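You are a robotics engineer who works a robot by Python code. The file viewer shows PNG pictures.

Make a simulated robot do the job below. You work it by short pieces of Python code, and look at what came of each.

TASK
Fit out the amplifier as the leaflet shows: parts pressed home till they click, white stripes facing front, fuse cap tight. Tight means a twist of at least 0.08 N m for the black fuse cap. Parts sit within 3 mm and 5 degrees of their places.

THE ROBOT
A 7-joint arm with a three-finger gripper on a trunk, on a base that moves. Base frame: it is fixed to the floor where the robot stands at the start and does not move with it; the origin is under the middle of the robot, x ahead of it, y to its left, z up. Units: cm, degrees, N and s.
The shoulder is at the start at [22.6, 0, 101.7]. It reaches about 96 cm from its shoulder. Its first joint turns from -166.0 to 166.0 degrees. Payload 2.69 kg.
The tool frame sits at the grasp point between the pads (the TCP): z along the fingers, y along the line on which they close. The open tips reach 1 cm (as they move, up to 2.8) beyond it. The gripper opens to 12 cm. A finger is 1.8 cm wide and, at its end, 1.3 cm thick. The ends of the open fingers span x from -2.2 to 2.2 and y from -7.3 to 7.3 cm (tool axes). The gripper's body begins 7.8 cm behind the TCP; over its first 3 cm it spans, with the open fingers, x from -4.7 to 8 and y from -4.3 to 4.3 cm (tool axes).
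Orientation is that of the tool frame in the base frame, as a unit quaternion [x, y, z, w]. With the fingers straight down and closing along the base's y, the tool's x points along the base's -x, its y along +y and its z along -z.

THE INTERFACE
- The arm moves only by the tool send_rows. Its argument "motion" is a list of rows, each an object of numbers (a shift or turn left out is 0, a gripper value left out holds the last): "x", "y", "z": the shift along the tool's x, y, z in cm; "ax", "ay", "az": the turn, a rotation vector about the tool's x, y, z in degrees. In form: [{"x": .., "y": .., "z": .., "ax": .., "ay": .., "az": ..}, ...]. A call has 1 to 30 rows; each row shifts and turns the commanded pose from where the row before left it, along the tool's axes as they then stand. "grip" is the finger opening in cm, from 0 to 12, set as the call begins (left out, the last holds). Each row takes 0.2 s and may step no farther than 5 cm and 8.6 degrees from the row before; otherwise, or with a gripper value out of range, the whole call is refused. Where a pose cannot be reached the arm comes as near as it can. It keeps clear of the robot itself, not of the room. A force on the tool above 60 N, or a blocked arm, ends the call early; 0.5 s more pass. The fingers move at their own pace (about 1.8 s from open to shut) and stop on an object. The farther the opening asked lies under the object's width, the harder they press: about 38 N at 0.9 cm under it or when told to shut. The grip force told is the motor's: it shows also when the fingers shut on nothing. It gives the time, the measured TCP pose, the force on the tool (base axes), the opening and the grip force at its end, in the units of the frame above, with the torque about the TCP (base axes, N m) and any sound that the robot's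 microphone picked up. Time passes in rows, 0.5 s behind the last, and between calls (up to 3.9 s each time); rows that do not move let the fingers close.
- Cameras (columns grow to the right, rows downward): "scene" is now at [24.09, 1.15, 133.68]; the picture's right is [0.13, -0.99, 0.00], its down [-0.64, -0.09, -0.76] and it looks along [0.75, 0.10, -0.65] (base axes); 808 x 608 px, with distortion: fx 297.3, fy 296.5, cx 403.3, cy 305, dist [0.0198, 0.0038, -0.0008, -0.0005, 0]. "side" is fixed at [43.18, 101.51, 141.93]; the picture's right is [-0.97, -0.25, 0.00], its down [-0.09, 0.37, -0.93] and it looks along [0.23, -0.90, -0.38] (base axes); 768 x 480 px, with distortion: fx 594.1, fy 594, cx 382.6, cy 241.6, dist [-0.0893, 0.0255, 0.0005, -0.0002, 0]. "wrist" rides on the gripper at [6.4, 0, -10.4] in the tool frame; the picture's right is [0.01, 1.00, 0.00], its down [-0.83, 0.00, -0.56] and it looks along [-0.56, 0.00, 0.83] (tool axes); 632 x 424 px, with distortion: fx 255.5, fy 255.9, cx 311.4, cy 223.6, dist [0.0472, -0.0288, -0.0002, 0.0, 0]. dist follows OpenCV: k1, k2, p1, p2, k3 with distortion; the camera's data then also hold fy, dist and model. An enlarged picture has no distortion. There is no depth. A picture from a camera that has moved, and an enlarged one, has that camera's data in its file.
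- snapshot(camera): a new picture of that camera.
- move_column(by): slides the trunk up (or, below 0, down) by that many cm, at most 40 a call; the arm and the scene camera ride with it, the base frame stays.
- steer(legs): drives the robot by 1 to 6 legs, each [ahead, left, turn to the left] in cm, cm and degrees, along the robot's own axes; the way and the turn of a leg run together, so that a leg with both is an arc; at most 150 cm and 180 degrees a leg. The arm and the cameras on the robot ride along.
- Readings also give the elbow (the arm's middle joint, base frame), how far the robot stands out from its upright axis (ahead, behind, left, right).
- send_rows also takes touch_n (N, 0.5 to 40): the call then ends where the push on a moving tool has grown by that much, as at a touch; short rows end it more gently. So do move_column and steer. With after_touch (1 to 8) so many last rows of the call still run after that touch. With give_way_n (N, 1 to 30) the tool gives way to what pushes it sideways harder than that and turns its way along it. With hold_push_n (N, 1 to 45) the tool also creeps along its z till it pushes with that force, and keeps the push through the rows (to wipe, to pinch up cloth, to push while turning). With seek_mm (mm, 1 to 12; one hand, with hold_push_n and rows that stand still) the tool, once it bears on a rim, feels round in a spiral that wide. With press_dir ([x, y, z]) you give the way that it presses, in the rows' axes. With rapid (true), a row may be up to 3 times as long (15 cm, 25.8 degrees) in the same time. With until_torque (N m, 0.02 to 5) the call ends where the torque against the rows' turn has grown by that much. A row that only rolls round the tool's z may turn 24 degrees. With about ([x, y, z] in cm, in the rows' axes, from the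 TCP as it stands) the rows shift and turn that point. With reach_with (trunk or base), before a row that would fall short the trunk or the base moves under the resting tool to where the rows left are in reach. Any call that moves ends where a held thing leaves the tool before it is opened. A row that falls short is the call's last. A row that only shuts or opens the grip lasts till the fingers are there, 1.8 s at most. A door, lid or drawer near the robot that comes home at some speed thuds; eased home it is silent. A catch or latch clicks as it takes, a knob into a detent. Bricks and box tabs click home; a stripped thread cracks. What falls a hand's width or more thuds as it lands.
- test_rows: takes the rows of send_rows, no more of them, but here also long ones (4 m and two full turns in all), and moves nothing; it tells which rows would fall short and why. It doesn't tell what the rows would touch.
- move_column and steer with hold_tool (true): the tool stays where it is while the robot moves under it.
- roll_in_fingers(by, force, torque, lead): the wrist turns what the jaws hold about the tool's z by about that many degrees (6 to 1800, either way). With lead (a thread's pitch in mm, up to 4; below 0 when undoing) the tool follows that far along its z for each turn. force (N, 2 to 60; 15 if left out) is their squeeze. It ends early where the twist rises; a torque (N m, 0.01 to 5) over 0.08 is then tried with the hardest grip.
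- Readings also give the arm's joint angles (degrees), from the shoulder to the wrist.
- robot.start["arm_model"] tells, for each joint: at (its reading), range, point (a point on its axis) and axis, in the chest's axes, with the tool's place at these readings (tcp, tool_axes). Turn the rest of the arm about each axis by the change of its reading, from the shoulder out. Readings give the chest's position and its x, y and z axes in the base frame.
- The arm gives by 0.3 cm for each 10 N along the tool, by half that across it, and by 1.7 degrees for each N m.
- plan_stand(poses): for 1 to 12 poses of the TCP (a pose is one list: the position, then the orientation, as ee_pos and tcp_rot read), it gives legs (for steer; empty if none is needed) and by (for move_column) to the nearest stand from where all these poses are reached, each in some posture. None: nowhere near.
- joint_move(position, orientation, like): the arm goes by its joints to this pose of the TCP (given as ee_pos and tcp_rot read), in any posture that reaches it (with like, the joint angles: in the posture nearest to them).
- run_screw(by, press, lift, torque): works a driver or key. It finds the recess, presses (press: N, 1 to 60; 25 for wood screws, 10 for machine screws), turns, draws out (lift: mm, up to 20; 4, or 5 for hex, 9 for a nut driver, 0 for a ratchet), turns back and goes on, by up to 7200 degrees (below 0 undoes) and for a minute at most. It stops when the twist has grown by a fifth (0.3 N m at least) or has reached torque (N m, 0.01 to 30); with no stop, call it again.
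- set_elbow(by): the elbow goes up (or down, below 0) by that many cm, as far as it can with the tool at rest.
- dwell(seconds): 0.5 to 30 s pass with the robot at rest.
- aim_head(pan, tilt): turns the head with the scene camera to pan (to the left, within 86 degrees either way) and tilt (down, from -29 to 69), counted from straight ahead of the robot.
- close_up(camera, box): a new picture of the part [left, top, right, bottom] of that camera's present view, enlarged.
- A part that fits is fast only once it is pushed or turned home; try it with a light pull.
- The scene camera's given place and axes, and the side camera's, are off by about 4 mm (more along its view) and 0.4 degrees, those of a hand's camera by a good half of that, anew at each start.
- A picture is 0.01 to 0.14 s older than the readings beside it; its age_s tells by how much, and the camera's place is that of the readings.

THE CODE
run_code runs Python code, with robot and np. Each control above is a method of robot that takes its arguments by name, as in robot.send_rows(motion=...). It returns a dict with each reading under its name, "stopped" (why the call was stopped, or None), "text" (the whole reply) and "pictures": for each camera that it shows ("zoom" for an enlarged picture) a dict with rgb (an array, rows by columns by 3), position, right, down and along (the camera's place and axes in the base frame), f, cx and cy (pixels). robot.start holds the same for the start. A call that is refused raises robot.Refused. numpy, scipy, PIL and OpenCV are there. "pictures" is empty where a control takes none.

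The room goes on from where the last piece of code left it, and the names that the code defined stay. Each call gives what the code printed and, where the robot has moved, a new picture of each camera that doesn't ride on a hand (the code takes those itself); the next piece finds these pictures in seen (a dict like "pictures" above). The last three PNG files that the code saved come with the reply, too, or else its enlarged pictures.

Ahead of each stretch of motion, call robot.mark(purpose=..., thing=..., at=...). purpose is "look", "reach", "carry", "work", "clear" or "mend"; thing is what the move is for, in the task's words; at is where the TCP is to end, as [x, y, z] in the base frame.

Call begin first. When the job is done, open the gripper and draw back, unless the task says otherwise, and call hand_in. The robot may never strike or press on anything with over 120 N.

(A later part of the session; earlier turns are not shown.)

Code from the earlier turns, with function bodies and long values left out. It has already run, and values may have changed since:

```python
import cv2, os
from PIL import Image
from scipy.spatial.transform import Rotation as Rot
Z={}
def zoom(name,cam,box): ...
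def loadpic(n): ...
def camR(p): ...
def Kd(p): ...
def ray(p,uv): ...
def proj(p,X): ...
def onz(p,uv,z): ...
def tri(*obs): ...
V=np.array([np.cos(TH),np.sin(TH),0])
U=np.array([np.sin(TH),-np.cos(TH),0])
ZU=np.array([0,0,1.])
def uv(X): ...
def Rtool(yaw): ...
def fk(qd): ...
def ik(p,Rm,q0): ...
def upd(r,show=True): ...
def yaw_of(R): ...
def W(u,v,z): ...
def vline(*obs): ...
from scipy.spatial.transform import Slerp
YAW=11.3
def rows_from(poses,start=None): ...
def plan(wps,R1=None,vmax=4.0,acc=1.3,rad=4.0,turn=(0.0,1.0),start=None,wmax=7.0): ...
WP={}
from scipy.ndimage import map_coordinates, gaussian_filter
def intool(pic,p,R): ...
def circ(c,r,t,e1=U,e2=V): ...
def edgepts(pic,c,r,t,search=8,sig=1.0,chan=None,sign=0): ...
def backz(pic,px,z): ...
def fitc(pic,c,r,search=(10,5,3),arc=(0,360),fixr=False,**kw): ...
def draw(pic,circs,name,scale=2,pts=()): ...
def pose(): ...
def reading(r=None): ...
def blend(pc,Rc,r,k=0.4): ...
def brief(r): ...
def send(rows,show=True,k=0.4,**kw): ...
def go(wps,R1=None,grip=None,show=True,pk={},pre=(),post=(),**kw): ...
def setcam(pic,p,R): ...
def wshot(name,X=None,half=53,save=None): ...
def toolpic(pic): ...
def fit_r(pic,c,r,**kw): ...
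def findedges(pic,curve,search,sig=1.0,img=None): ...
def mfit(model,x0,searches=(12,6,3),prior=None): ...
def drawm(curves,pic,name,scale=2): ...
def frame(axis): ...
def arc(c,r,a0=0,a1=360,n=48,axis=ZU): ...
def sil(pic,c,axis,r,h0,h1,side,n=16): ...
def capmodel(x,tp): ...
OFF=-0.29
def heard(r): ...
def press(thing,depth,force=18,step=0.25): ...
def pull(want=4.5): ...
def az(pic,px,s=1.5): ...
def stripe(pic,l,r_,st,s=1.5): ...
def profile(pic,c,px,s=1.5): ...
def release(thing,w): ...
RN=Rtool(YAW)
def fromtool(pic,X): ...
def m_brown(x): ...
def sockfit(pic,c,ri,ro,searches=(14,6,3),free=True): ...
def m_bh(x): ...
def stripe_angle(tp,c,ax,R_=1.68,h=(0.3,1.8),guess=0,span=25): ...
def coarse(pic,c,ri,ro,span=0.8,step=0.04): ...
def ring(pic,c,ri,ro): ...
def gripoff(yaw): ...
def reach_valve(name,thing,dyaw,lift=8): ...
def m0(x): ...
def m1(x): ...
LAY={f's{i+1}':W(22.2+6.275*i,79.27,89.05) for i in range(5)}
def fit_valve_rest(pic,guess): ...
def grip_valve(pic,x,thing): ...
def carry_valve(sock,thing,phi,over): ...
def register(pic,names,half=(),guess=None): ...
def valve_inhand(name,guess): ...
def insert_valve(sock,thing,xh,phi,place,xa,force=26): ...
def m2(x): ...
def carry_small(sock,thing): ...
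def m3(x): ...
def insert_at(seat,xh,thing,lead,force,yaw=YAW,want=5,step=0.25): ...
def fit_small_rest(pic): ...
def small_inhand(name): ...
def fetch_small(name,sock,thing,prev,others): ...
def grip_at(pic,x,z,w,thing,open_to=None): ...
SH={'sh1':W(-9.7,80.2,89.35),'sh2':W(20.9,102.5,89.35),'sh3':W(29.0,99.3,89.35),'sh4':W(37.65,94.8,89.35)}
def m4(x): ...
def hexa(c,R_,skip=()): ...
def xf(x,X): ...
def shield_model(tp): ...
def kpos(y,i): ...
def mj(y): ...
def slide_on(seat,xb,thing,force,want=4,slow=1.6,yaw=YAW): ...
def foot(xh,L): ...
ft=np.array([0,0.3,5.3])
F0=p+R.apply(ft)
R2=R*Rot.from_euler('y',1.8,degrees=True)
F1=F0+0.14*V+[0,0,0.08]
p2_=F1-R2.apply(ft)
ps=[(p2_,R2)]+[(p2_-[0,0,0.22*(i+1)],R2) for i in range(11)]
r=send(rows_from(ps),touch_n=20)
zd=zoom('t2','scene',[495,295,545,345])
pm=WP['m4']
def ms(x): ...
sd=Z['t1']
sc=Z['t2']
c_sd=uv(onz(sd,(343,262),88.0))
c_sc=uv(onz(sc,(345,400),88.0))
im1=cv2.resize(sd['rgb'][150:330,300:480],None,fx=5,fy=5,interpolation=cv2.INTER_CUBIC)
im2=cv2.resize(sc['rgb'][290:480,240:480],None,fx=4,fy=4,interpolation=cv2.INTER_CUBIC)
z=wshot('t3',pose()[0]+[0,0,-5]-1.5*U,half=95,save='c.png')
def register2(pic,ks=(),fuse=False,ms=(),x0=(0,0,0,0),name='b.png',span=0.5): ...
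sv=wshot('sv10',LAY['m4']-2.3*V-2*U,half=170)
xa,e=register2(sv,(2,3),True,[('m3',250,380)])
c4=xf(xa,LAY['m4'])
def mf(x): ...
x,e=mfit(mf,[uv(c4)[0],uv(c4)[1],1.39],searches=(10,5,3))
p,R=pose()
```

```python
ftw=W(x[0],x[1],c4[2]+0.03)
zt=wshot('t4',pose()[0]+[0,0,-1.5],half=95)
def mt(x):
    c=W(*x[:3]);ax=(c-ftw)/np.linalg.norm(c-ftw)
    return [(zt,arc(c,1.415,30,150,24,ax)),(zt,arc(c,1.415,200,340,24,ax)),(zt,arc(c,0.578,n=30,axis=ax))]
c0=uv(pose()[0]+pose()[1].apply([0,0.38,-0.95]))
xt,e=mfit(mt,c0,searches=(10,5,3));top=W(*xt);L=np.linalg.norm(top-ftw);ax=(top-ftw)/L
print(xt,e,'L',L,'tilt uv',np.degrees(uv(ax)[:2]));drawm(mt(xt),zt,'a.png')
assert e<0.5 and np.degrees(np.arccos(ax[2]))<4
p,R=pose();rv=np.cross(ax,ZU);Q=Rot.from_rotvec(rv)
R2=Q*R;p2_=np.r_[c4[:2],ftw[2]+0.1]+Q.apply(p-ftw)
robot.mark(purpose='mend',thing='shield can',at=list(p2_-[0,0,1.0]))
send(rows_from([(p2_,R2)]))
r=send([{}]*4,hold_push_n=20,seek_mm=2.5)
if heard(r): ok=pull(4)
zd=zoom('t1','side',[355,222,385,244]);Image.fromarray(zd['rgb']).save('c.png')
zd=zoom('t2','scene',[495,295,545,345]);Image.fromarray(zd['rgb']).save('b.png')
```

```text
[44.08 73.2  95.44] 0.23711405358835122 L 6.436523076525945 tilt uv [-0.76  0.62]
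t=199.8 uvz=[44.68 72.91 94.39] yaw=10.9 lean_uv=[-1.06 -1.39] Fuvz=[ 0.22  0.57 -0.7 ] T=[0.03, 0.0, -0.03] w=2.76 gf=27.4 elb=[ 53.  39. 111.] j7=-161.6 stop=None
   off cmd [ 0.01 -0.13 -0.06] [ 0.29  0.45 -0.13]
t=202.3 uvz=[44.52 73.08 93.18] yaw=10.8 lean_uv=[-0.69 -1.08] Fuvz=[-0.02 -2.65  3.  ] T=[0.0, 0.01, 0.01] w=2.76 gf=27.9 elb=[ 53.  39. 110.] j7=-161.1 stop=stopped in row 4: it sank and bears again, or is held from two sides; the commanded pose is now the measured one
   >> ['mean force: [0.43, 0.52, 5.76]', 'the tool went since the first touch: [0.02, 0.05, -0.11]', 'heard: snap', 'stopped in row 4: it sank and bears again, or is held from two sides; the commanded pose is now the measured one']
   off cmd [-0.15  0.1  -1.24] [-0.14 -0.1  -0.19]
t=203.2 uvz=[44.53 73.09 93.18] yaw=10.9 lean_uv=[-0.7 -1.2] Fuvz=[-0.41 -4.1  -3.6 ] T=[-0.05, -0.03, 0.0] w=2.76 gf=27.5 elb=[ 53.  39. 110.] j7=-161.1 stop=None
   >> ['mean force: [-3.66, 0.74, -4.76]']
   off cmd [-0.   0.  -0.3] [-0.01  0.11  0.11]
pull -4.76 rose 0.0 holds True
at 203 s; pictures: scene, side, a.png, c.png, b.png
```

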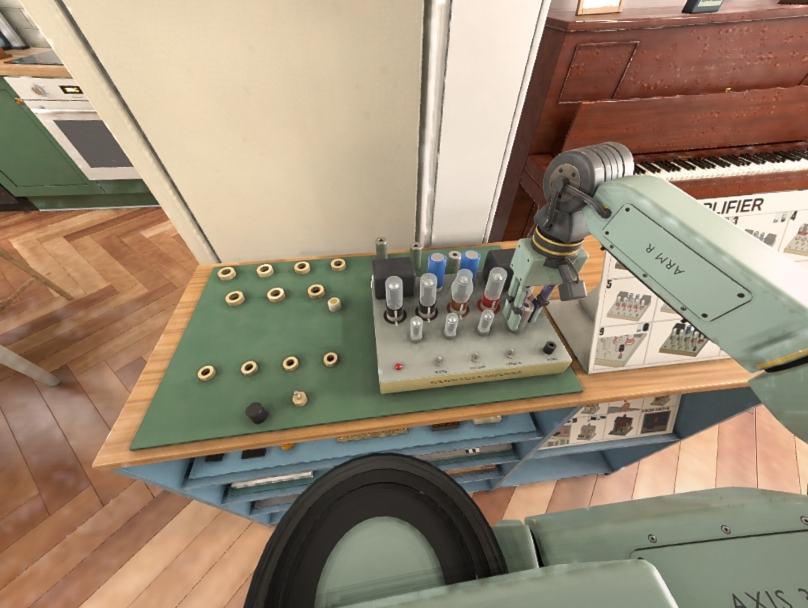

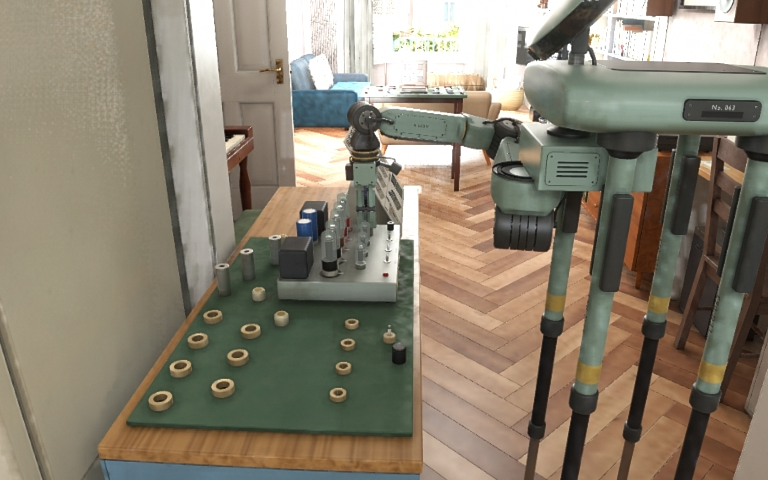

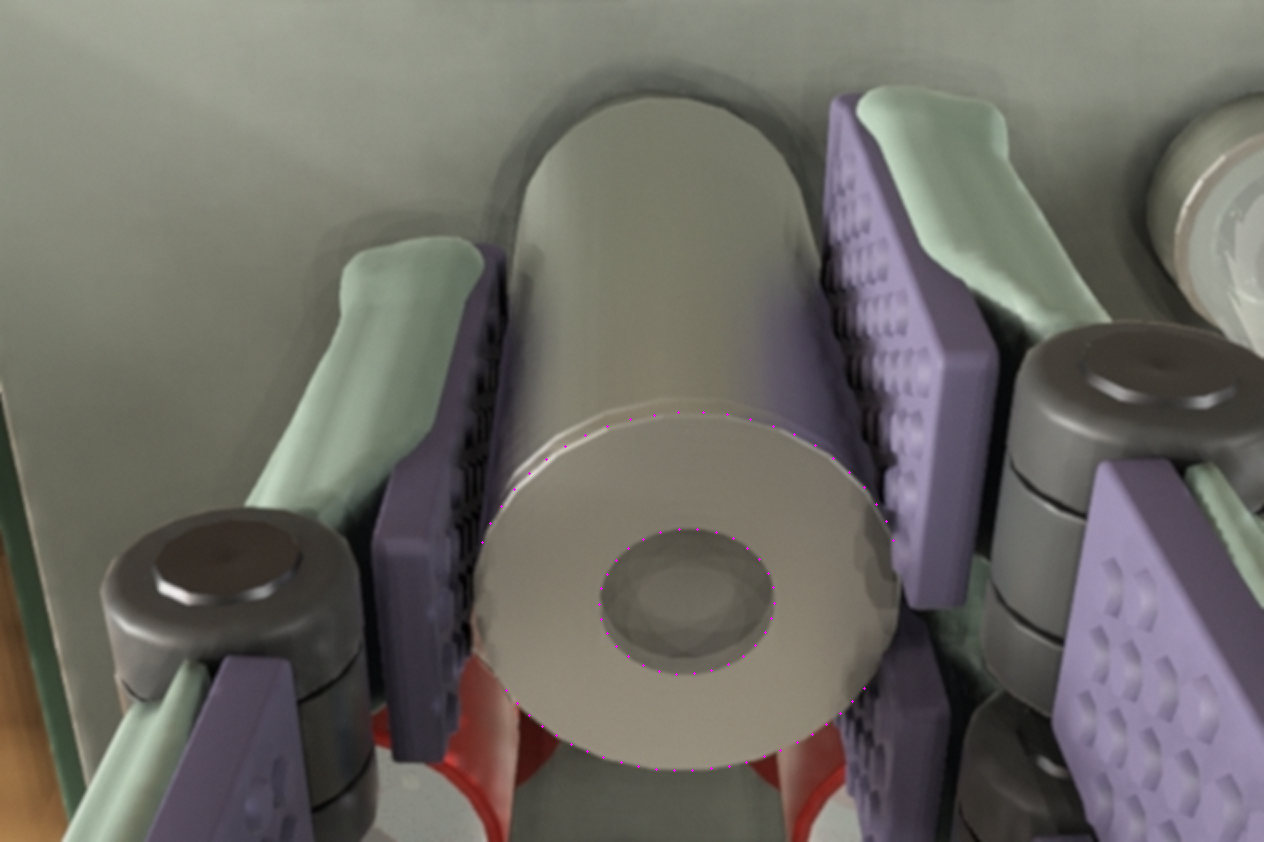

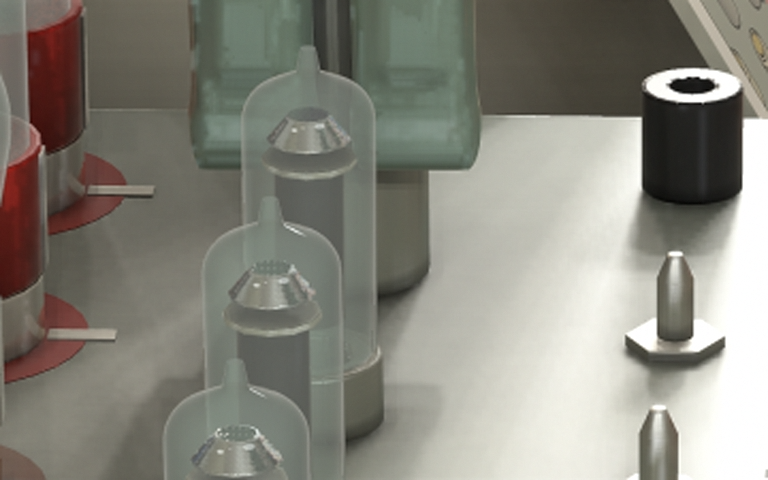

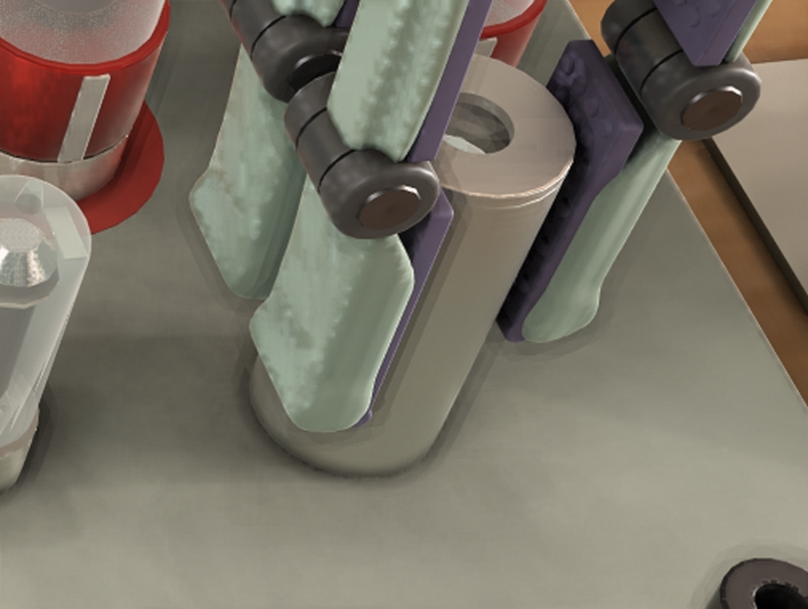

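```python
def fit_shield_rest(pic,c):
    tp=toolpic(pic);h0=pic['tcp'][2]
    def m(x):
        c=W(x[0],x[1],x[2]-h0);return [(tp,arc(c,1.415,n=60)),(tp,arc(c,0.578,n=36))]
    c0=uv(coarse(tp,W(OFF,0,89.35-h0),0.578,1.415,span=0.9))
    x,e=mfit(m,[c0[0],c0[1],89.35],searches=(8,4,3),prior=lambda x:[(x[2]-89.35)*3]);print('can',x,e);drawm(m(x),tp,'c.png');return x,e
def shield_inhand(name):
    zh=wshot(name,pose()[0]+[0,0,-2.3],half=95);tp=toolpic(zh)
    def m(x):
        ax=W(x[3],x[4],1);ax/=np.linalg.norm(ax);c=W(*x[:3])
        return [(tp,arc(c,1.415,30,150,24,ax)),(tp,arc(c,1.415,200,340,24,ax)),(tp,arc(c,0.578,n=30,axis=ax)),(tp,arc(c-6.42*ax,1.41,200,340,30,ax))]
    xh,e=mfit(m,[OFF,0,0.6,0,0],searches=(12,5,3),prior=lambda x:[(x[2]-0.6)*5]);print('in hand',xh[:3],np.degrees(xh[3:]),e,'foot',foot(xh,6.42));drawm(m(xh),tp,'a.png');return xh,e
def fetch_shield(name,sock,thing,prev):
    release(prev,4.1)
    p=pose()[0];T=SH[name]+gripoff(YAW);T[2]=94.4
    robot.mark(purpose='reach',thing=thing,at=list(T))
    go([np.r_[p[:2],103.5],np.r_[T[:2],103],T],Rtool(YAW),pk=dict(rad=[2.5,5]))
    z=wshot(name+'_h',SH[name]-[0,0,2],half=70)
    x,e=fit_shield_rest(z,SH[name]);assert e<0.5
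    grip_at(z,[x[0],x[1]+0.05],x[2]-0.6,1.95,thing)
    p=pose()[0];T=LAY[sock]+gripoff(YAW)-0.15*V;T[2]=101.6
    robot.mark(purpose='carry',thing=thing,at=list(T))
    go([np.r_[p[:2],106.3],np.r_[T[:2],106.3],T],Rtool(YAW),pk=dict(rad=[4.5,2.8]))
    return shield_inhand(name+'_hand')
xh,e=fetch_shield('sh4','m3','second shield can','shield can')
sv=wshot('sv11',LAY['m3']-2.5*V,half=150)
xa,e=register2(sv,(2,3),True,[('m3',180,360),('m2',270,380)])
```

```text
t=204.4 uvz=[44.53 73.08 93.19] yaw=10.8 lean_uv=[-0.7 -1.2] Fuvz=[-0.98 -0.31 -0.6 ] T=[-0.01, -0.03, 0.02] w=4.11 gf=0.2 elb=[ 53.  39. 110.] j7=-161.1 stop=None
   >> ['mean force: [-0.21, 0.08, 0.02]']
   off cmd [ 0.01 -0.01 -0.17] [-0.01  0.07 -0.05]
t=207.4 uvz=[37.93 94.93 94.55] yaw=11.5 lean_uv=[ 0.11 -0.01] Fuvz=[ 0.35  0.24 -0.1 ] T=[-0.02, 0.0, 0.03] w=4.11 gf=0.1 elb=[ 46.  61. 112.] j7=-161.0 stop=None
   off cmd [-0.01  0.13  0.15] [-0.11 -0.01  0.18]
can [-0.2  -0.32 89.38] 0.25208172617753677
t=208.6 uvz=[38.12 94.52 89.06] yaw=11.5 lean_uv=[ 0.11 -0.01] Fuvz=[-0.27 -0.86  0.4 ] T=[-0.05, 0.0, 0.03] w=4.11 gf=0.0 elb=[ 47.  59. 109.] j7=-159.6 stop=None
   off cmd [0.09 0.04 0.28] [-0.11 -0.01  0.11]
t=209.6 uvz=[38.11 94.53 89.08] yaw=11.5 lean_uv=[ 0.11 -0.01] Fuvz=[-0.27  0.16 -0.1 ] T=[0.0, -0.02, -0.01] w=2.74 gf=27.0 elb=[ 47.  59. 109.] j7=-159.6 stop=None
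   >> ['mean force: [0.35, 0.09, 0.06]']
   off cmd [0.05 0.03 0.19] [-0.07 -0.01  0.06]
t=212.9 uvz=[ 38.06  73.11 101.65] yaw=11.5 lean_uv=[-0.23  0.02] Fuvz=[ 0.84  0.14 -0.9 ] T=[-0.02, 0.01, -0.02] w=2.74 gf=27.1 elb=[ 52.  41. 114.] j7=-151.7 stop=None
   off cmd [-0.11  0.07  0.05] [0.23 0.02 0.18]
in hand [-0.33  0.01  0.39] [-0.12 -0.41] 0.2340213913634902 foot [-0.32  0.06 -6.03]
amp [ 0.07 -0.1  -0.02 -0.11] 0.31731549196214015
at 213 s; pictures: scene, side, c.png, a.png, b.png
```

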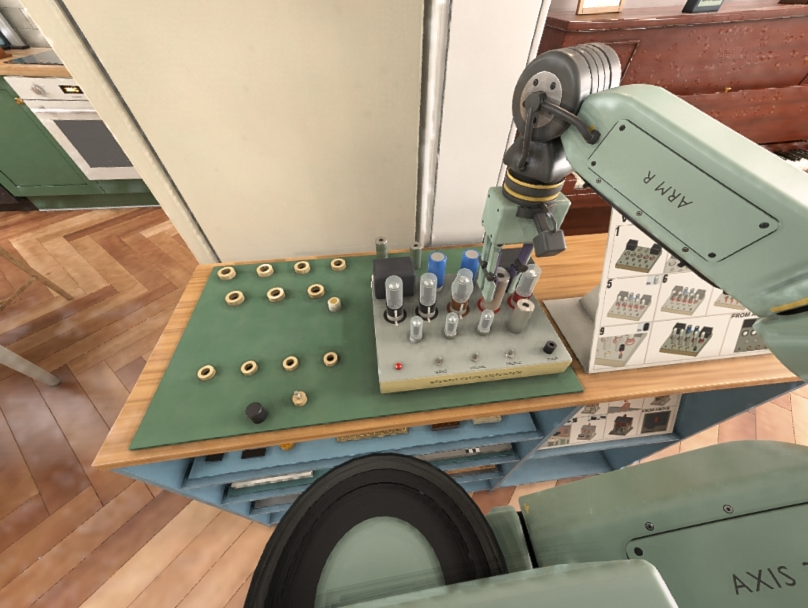

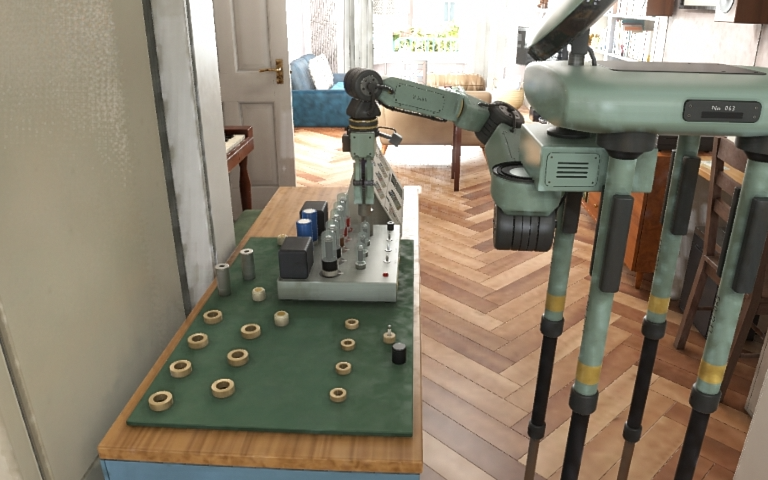

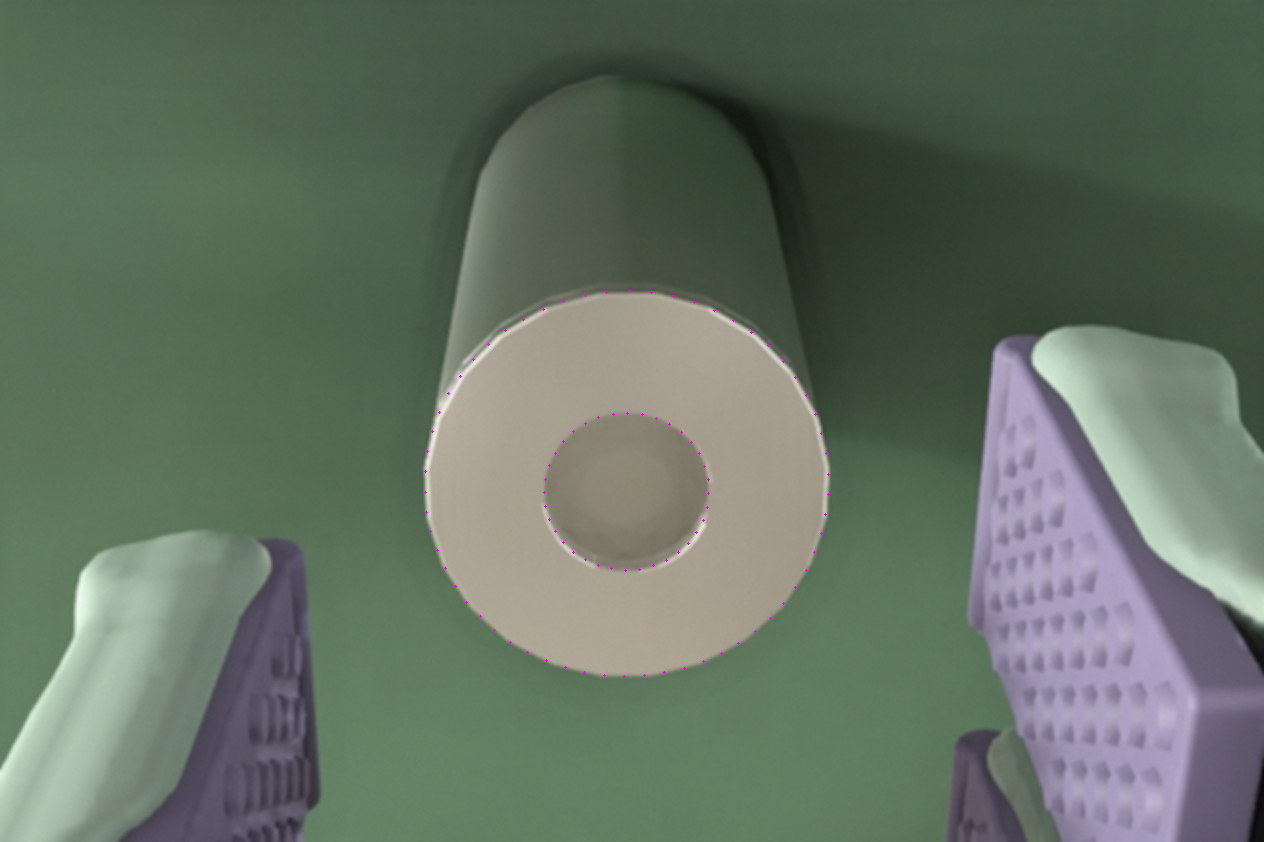

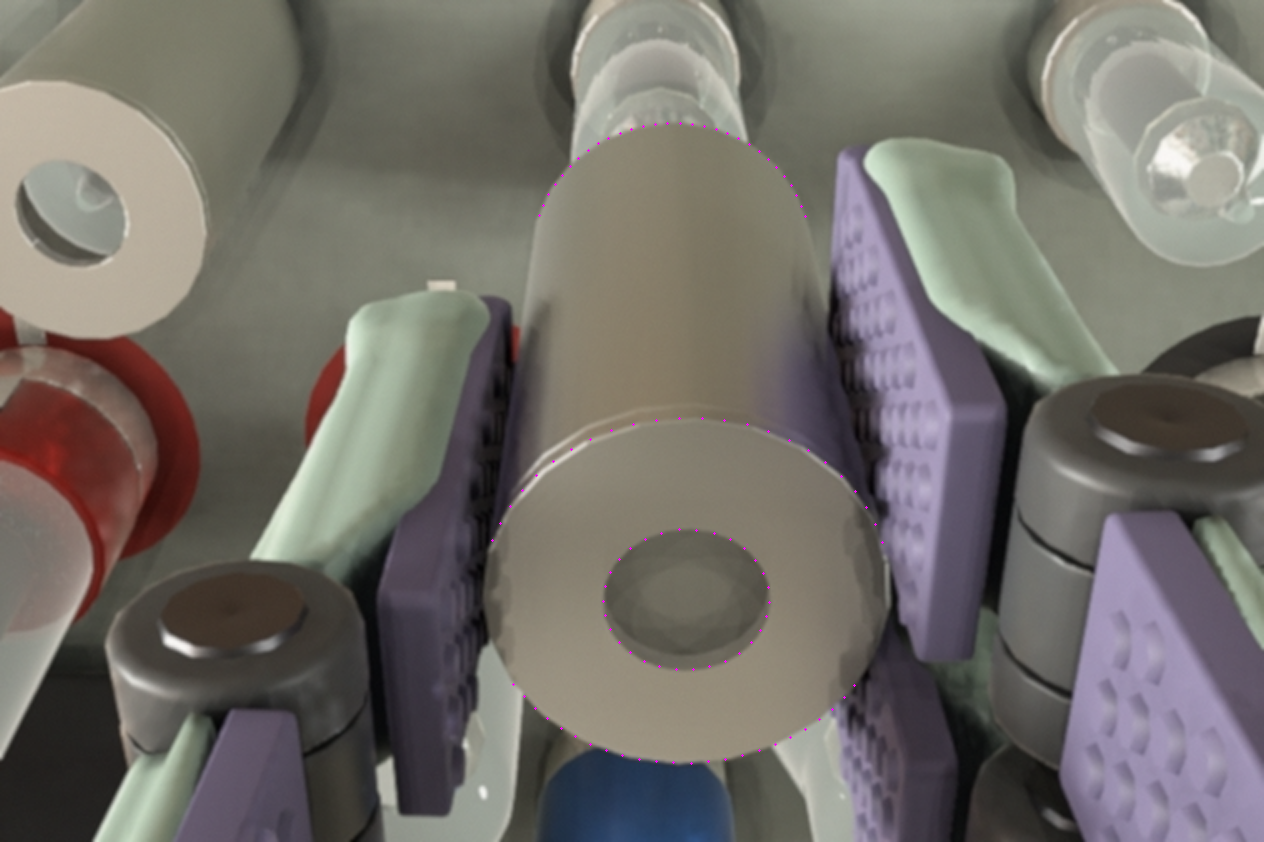

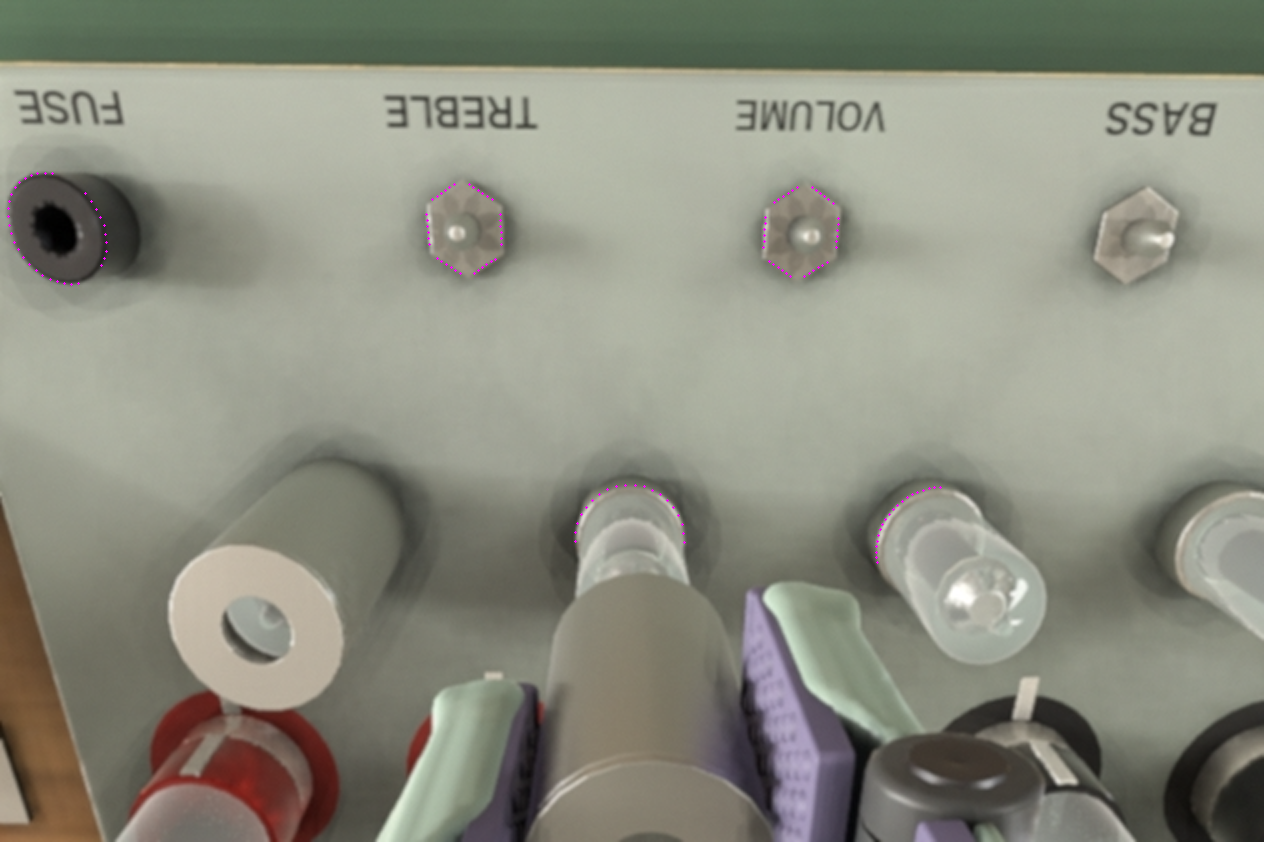

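```python
def put_shield(sock,thing,xh,xa,ks,fuse,ms):
    fb=foot(xh,6.42);c=xf(xa,LAY[sock]);T=c-W(*fb)+[0,0,0.55]
    robot.mark(purpose='work',thing=thing,at=list(T-[0,0,1.5]))
    p,R=pose();sl=Slerp([0,1],Rot.concatenate([R,Rtool(YAW)]));n=int(np.ceil((p[2]-T[2])/0.5))
    ps=[(np.r_[p[:2]+(T-p)[:2]*min((i+1)/2,1),p[2]+(T[2]-p[2])*(i+1)/n],sl(min((i+1)/2,1))) for i in range(n)]
    r=send(rows_from(ps),touch_n=5)
    if r['stopped']: return False
    xh2,e=shield_inhand('t5');fb=foot(xh2,6.42)
    sv=wshot('t6',LAY[sock]-2.3*V,half=185);xa2,e2=register2(sv,ks,fuse,ms,x0=xa,span=0.3)
    p,R=pose();d=xf(xa2,LAY[sock])-(p+(R*RN.inv()).apply(W(*fb)));print('socket from foot',uv(d))
    if max(e,e2)>0.5 or np.linalg.norm(d[:2])>0.35: return False
    if np.linalg.norm(d[:2])>0.06: send(rows_from([(p+np.r_[d[:2],-0.25],R)]))
    r=send([{}]*4,hold_push_n=20,seek_mm=2.5)
    return bool(heard(r)) and pull(4)
ok=put_shield('m3','second shield can',xh,xa,(2,3),False,[('m2',270,380)])
zd=zoom('t2','scene',[450,280,540,360]);Image.fromarray(zd['rgb']).save('c.png')
```

```text
t=215.9 uvz=[38.28 72.86 95.44] yaw=11.5 lean_uv=[-0.23  0.02] Fuvz=[ 0.43  0.12 -0.5 ] T=[-0.03, 0.02, 0.02] w=2.74 gf=27.1 elb=[ 53.  41. 111.] j7=-150.7 stop=None
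   off cmd [ 0.02 -0.16 -0.17] [0.23 0.02 0.18]
in hand [-0.33  0.01  0.4 ] [-0.14 -0.31] 0.22428714278890172 foot [-0.32  0.04 -6.02]
amp [-0.07 -0.1  -0.1  -0.13] 0.2596307651067702
socket from foot [-0.14  0.08 -0.57]
t=216.3 uvz=[38.26 72.97 95.33] yaw=11.5 lean_uv=[-0.23  0.02] Fuvz=[ 0.67 -0.24 -0.3 ] T=[-0.04, -0.01, 0.01] w=2.74 gf=27.3 elb=[ 53.  41. 110.] j7=-150.6 stop=None
   off cmd [ 0.13 -0.07  0.04] [0.14 0.01 0.11]
t=218.9 uvz=[38.16 73.04 93.87] yaw=11.6 lean_uv=[-0.24 -0.09] Fuvz=[-0.55 -2.24  2.2 ] T=[0.03, 0.04, 0.01] w=2.74 gf=27.1 elb=[ 53.  41. 110.] j7=-150.3 stop=stopped in row 4: it sank and bears again, or is held from two sides; the commanded pose is now the measured one
   >> ['mean force: [-0.41, 0.32, 4.19]', 'the tool went since the first touch: [-0.01, 0.05, -0.11]', 'heard: snap', 'stopped in row 4: it sank and bears again, or is held from two sides; the commanded pose is now the measured one']
   off cmd [-0.02  0.03 -1.44] [0.07 0.12 0.18]
t=219.7 uvz=[38.16 73.04 93.87] yaw=11.6 lean_uv=[-0.25 -0.21] Fuvz=[-0.65 -3.24 -5.  ] T=[0.04, 0.08, 0.02] w=2.74 gf=27.1 elb=[ 53.  41. 110.] j7=-150.3 stop=None
   >> ['mean force: [-4.05, -0.01, -4.7]']
   off cmd [-0.   -0.   -0.27] [-0.01  0.11  0.  ]
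pull -4.7 rose 0.0 holds True
at 220 s; pictures: scene, side, a.png, b.png, c.png
```

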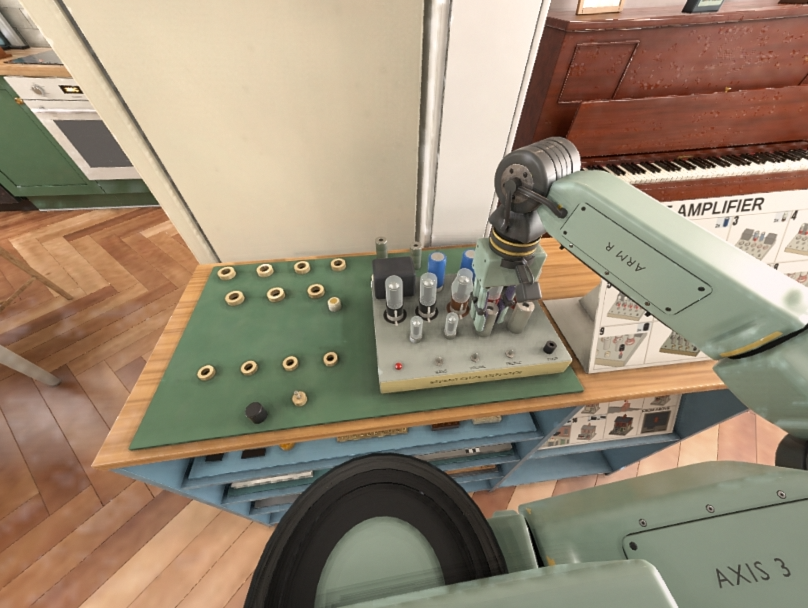

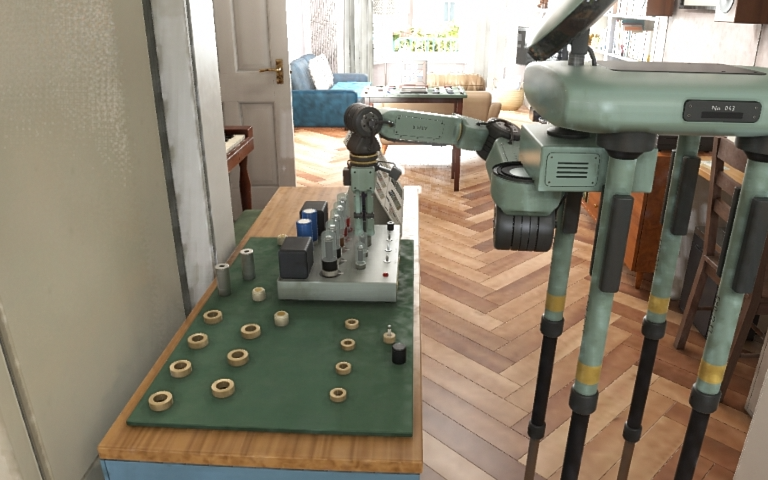

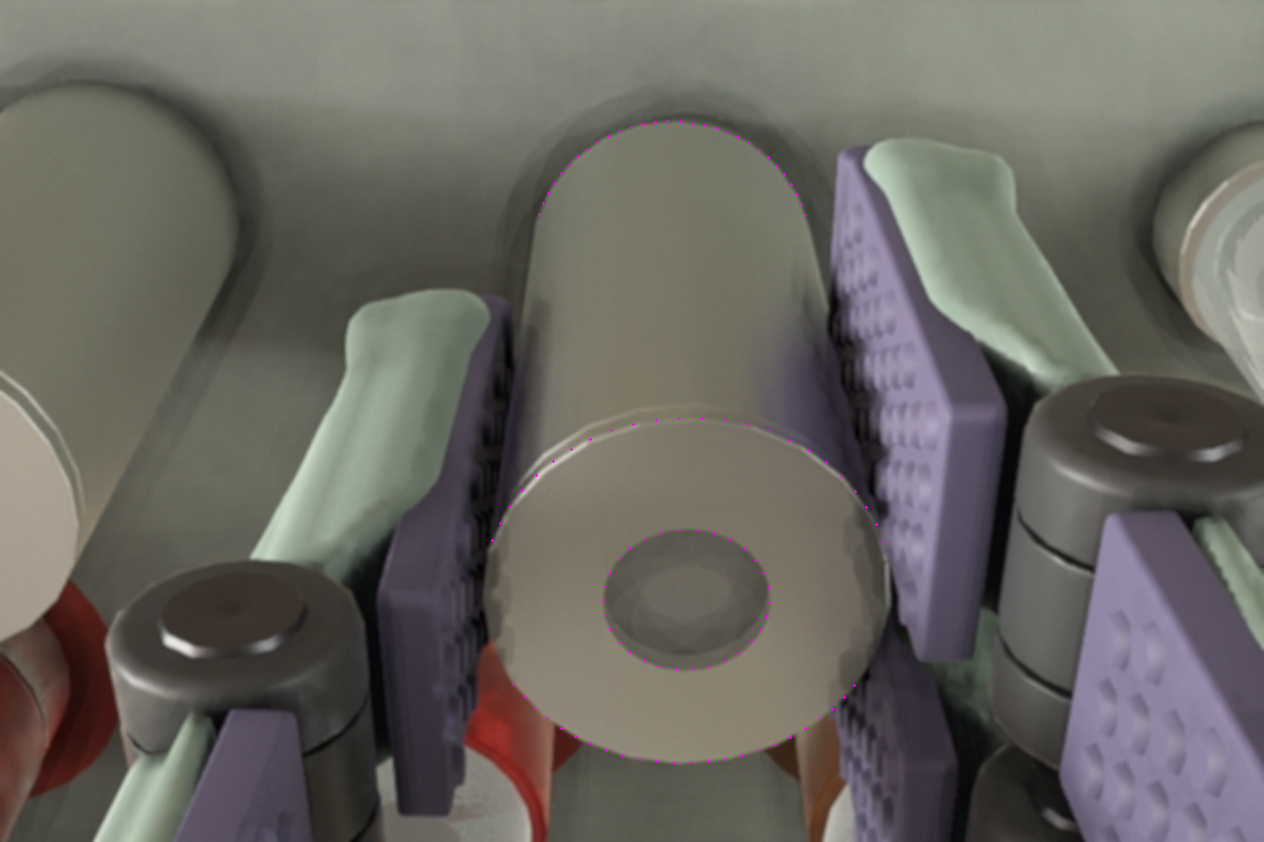

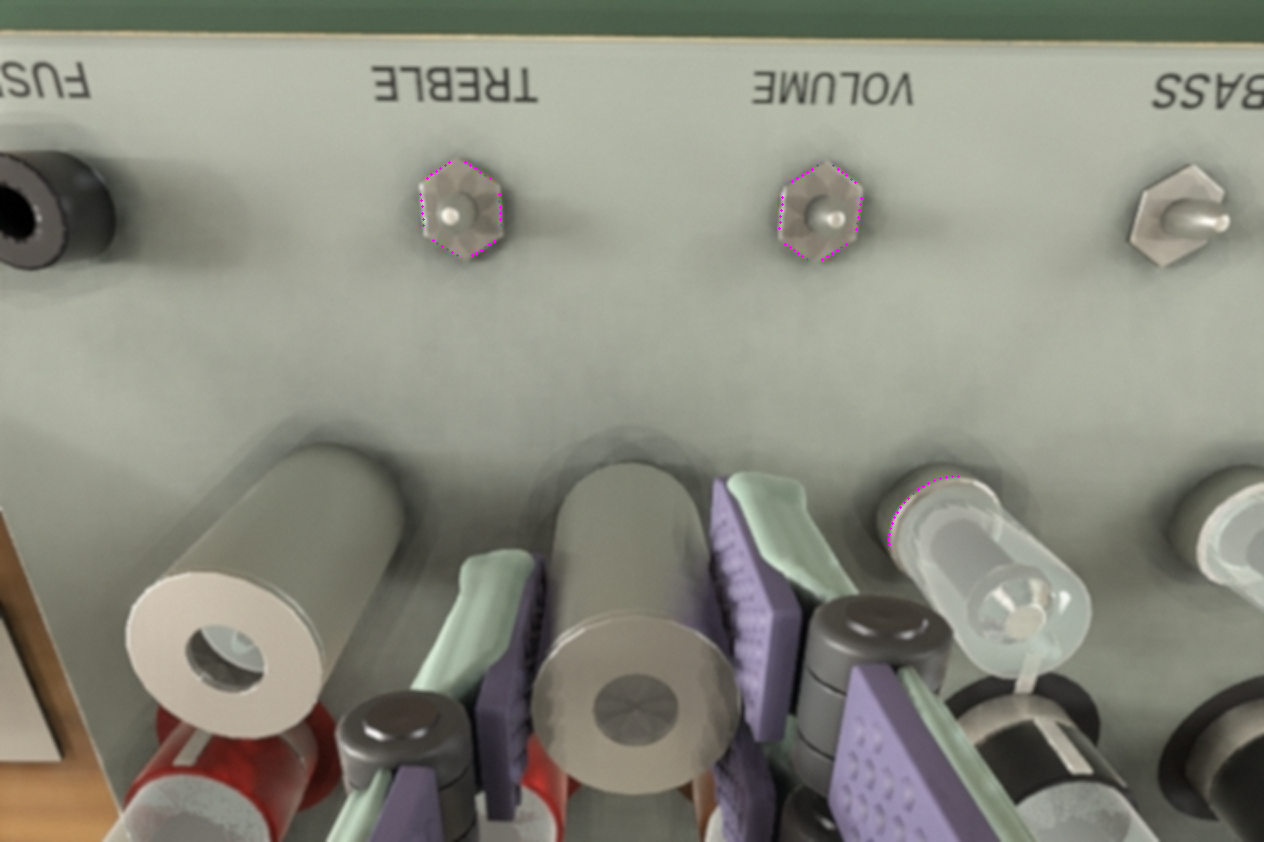

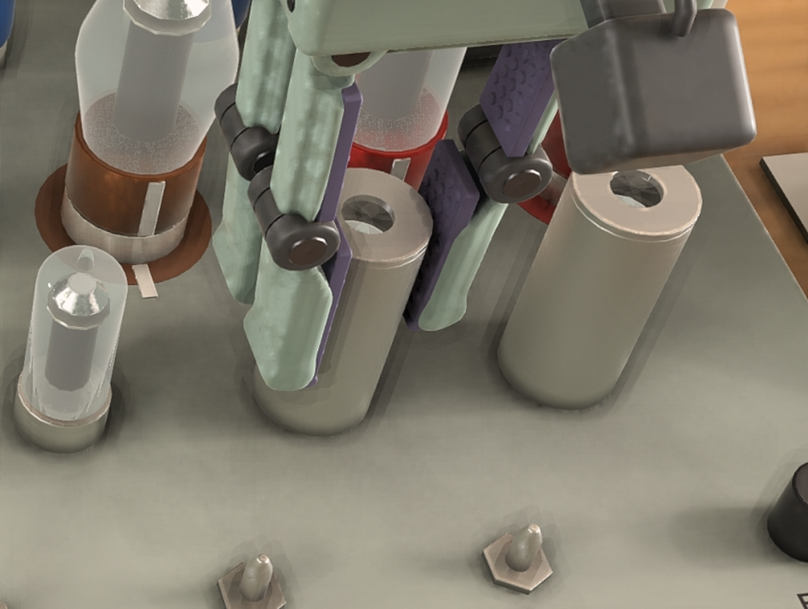

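```python
SH['sh3']=W(29.1,99.05,89.35);SH['sh2']=W(21.0,102.25,89.35)
xh,e=fetch_shield('sh3','m2','third shield can','second shield can');assert e<0.5
sv=wshot('sv12',LAY['m2']-2.5*V,half=150)
xa,e=register2(sv,(1,2,3),False,[('m2',180,360),('m1',270,380)]);assert e<0.5
ok=put_shield('m2','third shield can',xh,xa,(1,2),False,[('m1',270,380)])
zd=zoom('t2','scene',[410,280,500,360]);Image.fromarray(zd['rgb']).save('c.png')
```

```text
t=220.9 uvz=[38.17 73.04 93.88] yaw=11.6 lean_uv=[-0.25 -0.21] Fuvz=[ 0.12 -0.43  0.2 ] T=[0.01, 0.01, 0.01] w=4.14 gf=0.0 elb=[ 53.  41. 110.] j7=-150.3 stop=None
   >> ['mean force: [-0.05, 0.2, -0.01]']
   off cmd [ 0.01 -0.   -0.15] [-0.01  0.07  0.  ]
t=224.0 uvz=[29.4  99.23 94.63] yaw=11.1 lean_uv=[0.13 0.1 ] Fuvz=[ 0.35  0.24 -0.5 ] T=[0.01, -0.02, 0.01] w=4.14 gf=0.0 elb=[ 42.  66. 112.] j7=-154.2 stop=None
   off cmd [0.01 0.18 0.23] [-0.1  -0.13 -0.16]
can [-0.32 -0.02 89.35] 0.26300508421756646
t=225.3 uvz=[29.43 98.99 88.95] yaw=11.0 lean_uv=[0.13 0.1 ] Fuvz=[-0.84  0.37 -0.4 ] T=[0.0, 0.01, 0.02] w=4.14 gf=0.0 elb=[ 42.  66. 109.] j7=-152.5 stop=None
   off cmd [ 0.06 -0.06  0.2 ] [-0.1  -0.13 -0.21]
t=226.5 uvz=[29.47 99.06 88.83] yaw=11.0 lean_uv=[0.13 0.1 ] Fuvz=[ 0.69  0.88 -0.3 ] T=[0.02, -0.03, 0.0] w=2.68 gf=22.4 elb=[ 42.  66. 109.] j7=-152.5 stop=None
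   >> ['mean force: [-0.02, -0.09, 0.02]']
   off cmd [ 0.08  0.03 -0.  ] [-0.06 -0.08 -0.13]
t=230.0 uvz=[ 32.1   73.02 101.68] yaw=11.6 lean_uv=[-0.14 -0.22] Fuvz=[ 0.86  0.24 -0.4 ] T=[0.0, 0.01, -0.01] w=2.68 gf=22.0 elb=[ 51.  44. 115.] j7=-141.5 stop=None
   off cmd [ 0.2  -0.02  0.08] [0.09 0.24 0.29]
in hand [-0.27  0.15  0.51] [-0.06  0.35] 0.23733664097147325 foot [-0.26  0.11 -5.91]
amp [-0.18 -0.18 -0.07 -0.13] 0.25578244516717585
t=233.0 uvz=[31.82 72.87 95.31] yaw=11.5 lean_uv=[-0.14 -0.22] Fuvz=[ 0.06 -0.22 -0.5 ] T=[0.01, 0.0, 0.01] w=2.68 gf=22.2 elb=[ 52.  44. 111.] j7=-139.7 stop=None
   off cmd [ 0.15 -0.05 -0.13] [0.09 0.24 0.18]
in hand [-0.27  0.14  0.51] [-0.02  0.41] 0.22027323564811124 foot [-0.26  0.1  -5.91]
amp [-0.07 -0.11 -0.1  -0.2 ] 0.2924137463726978
socket from foot [ 0.05  0.11 -0.53]
t=233.5 uvz=[31.71 73.   95.16] yaw=11.6 lean_uv=[-0.15 -0.33] Fuvz=[-1.02  1.02 -0.8 ] T=[0.02, 0.01, -0.02] w=2.68 gf=22.6 elb=[ 52.  44. 111.] j7=-139.8 stop=None
   off cmd [-0.08  0.    0.02] [0.04 0.26 0.22]
t=240.6 uvz=[31.73 72.76 90.87] yaw=10.3 lean_uv=[-0.08  2.43] Fuvz=[ 0.1  -2.57  2.7 ] T=[0.03, 0.04, -0.01] w=2.68 gf=22.3 elb=[ 53.  43. 109.] j7=-137.5 stop=stopped in row 4: it sank and bears again, or is held from two sides; the commanded pose is now the measured one
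   >> ['mean force: [-1.18, -0.39, 11.39]', 'the tool went since the first touch: [-0.27, -0.09, -4.09]', 'heard: snap', 'stopped in row 4: it sank and bears again, or is held from two sides; the commanded pose is now the measured one']
   off cmd [-0.02 -0.24 -4.28] [ 0.53 -2.56 -1.13]
t=241.5 uvz=[31.77 72.85 91.13] yaw=10.2 lean_uv=[-0.07  2.54] Fuvz=[ 0.37 -2.22  0.2 ] T=[-0.02, 0.04, 0.0] w=2.68 gf=22.2 elb=[ 53.  43. 109.] j7=-137.5 stop=None
   >> ['mean force: [-1.26, 0.13, -1.78]', 'heard: pop']
   off cmd [ 0.04  0.1  -0.03] [ 0.01 -0.11 -0.11]
pull -1.78 rose 0.26 holds False
at 242 s; pictures: scene, side, a.png, b.png, c.png
```

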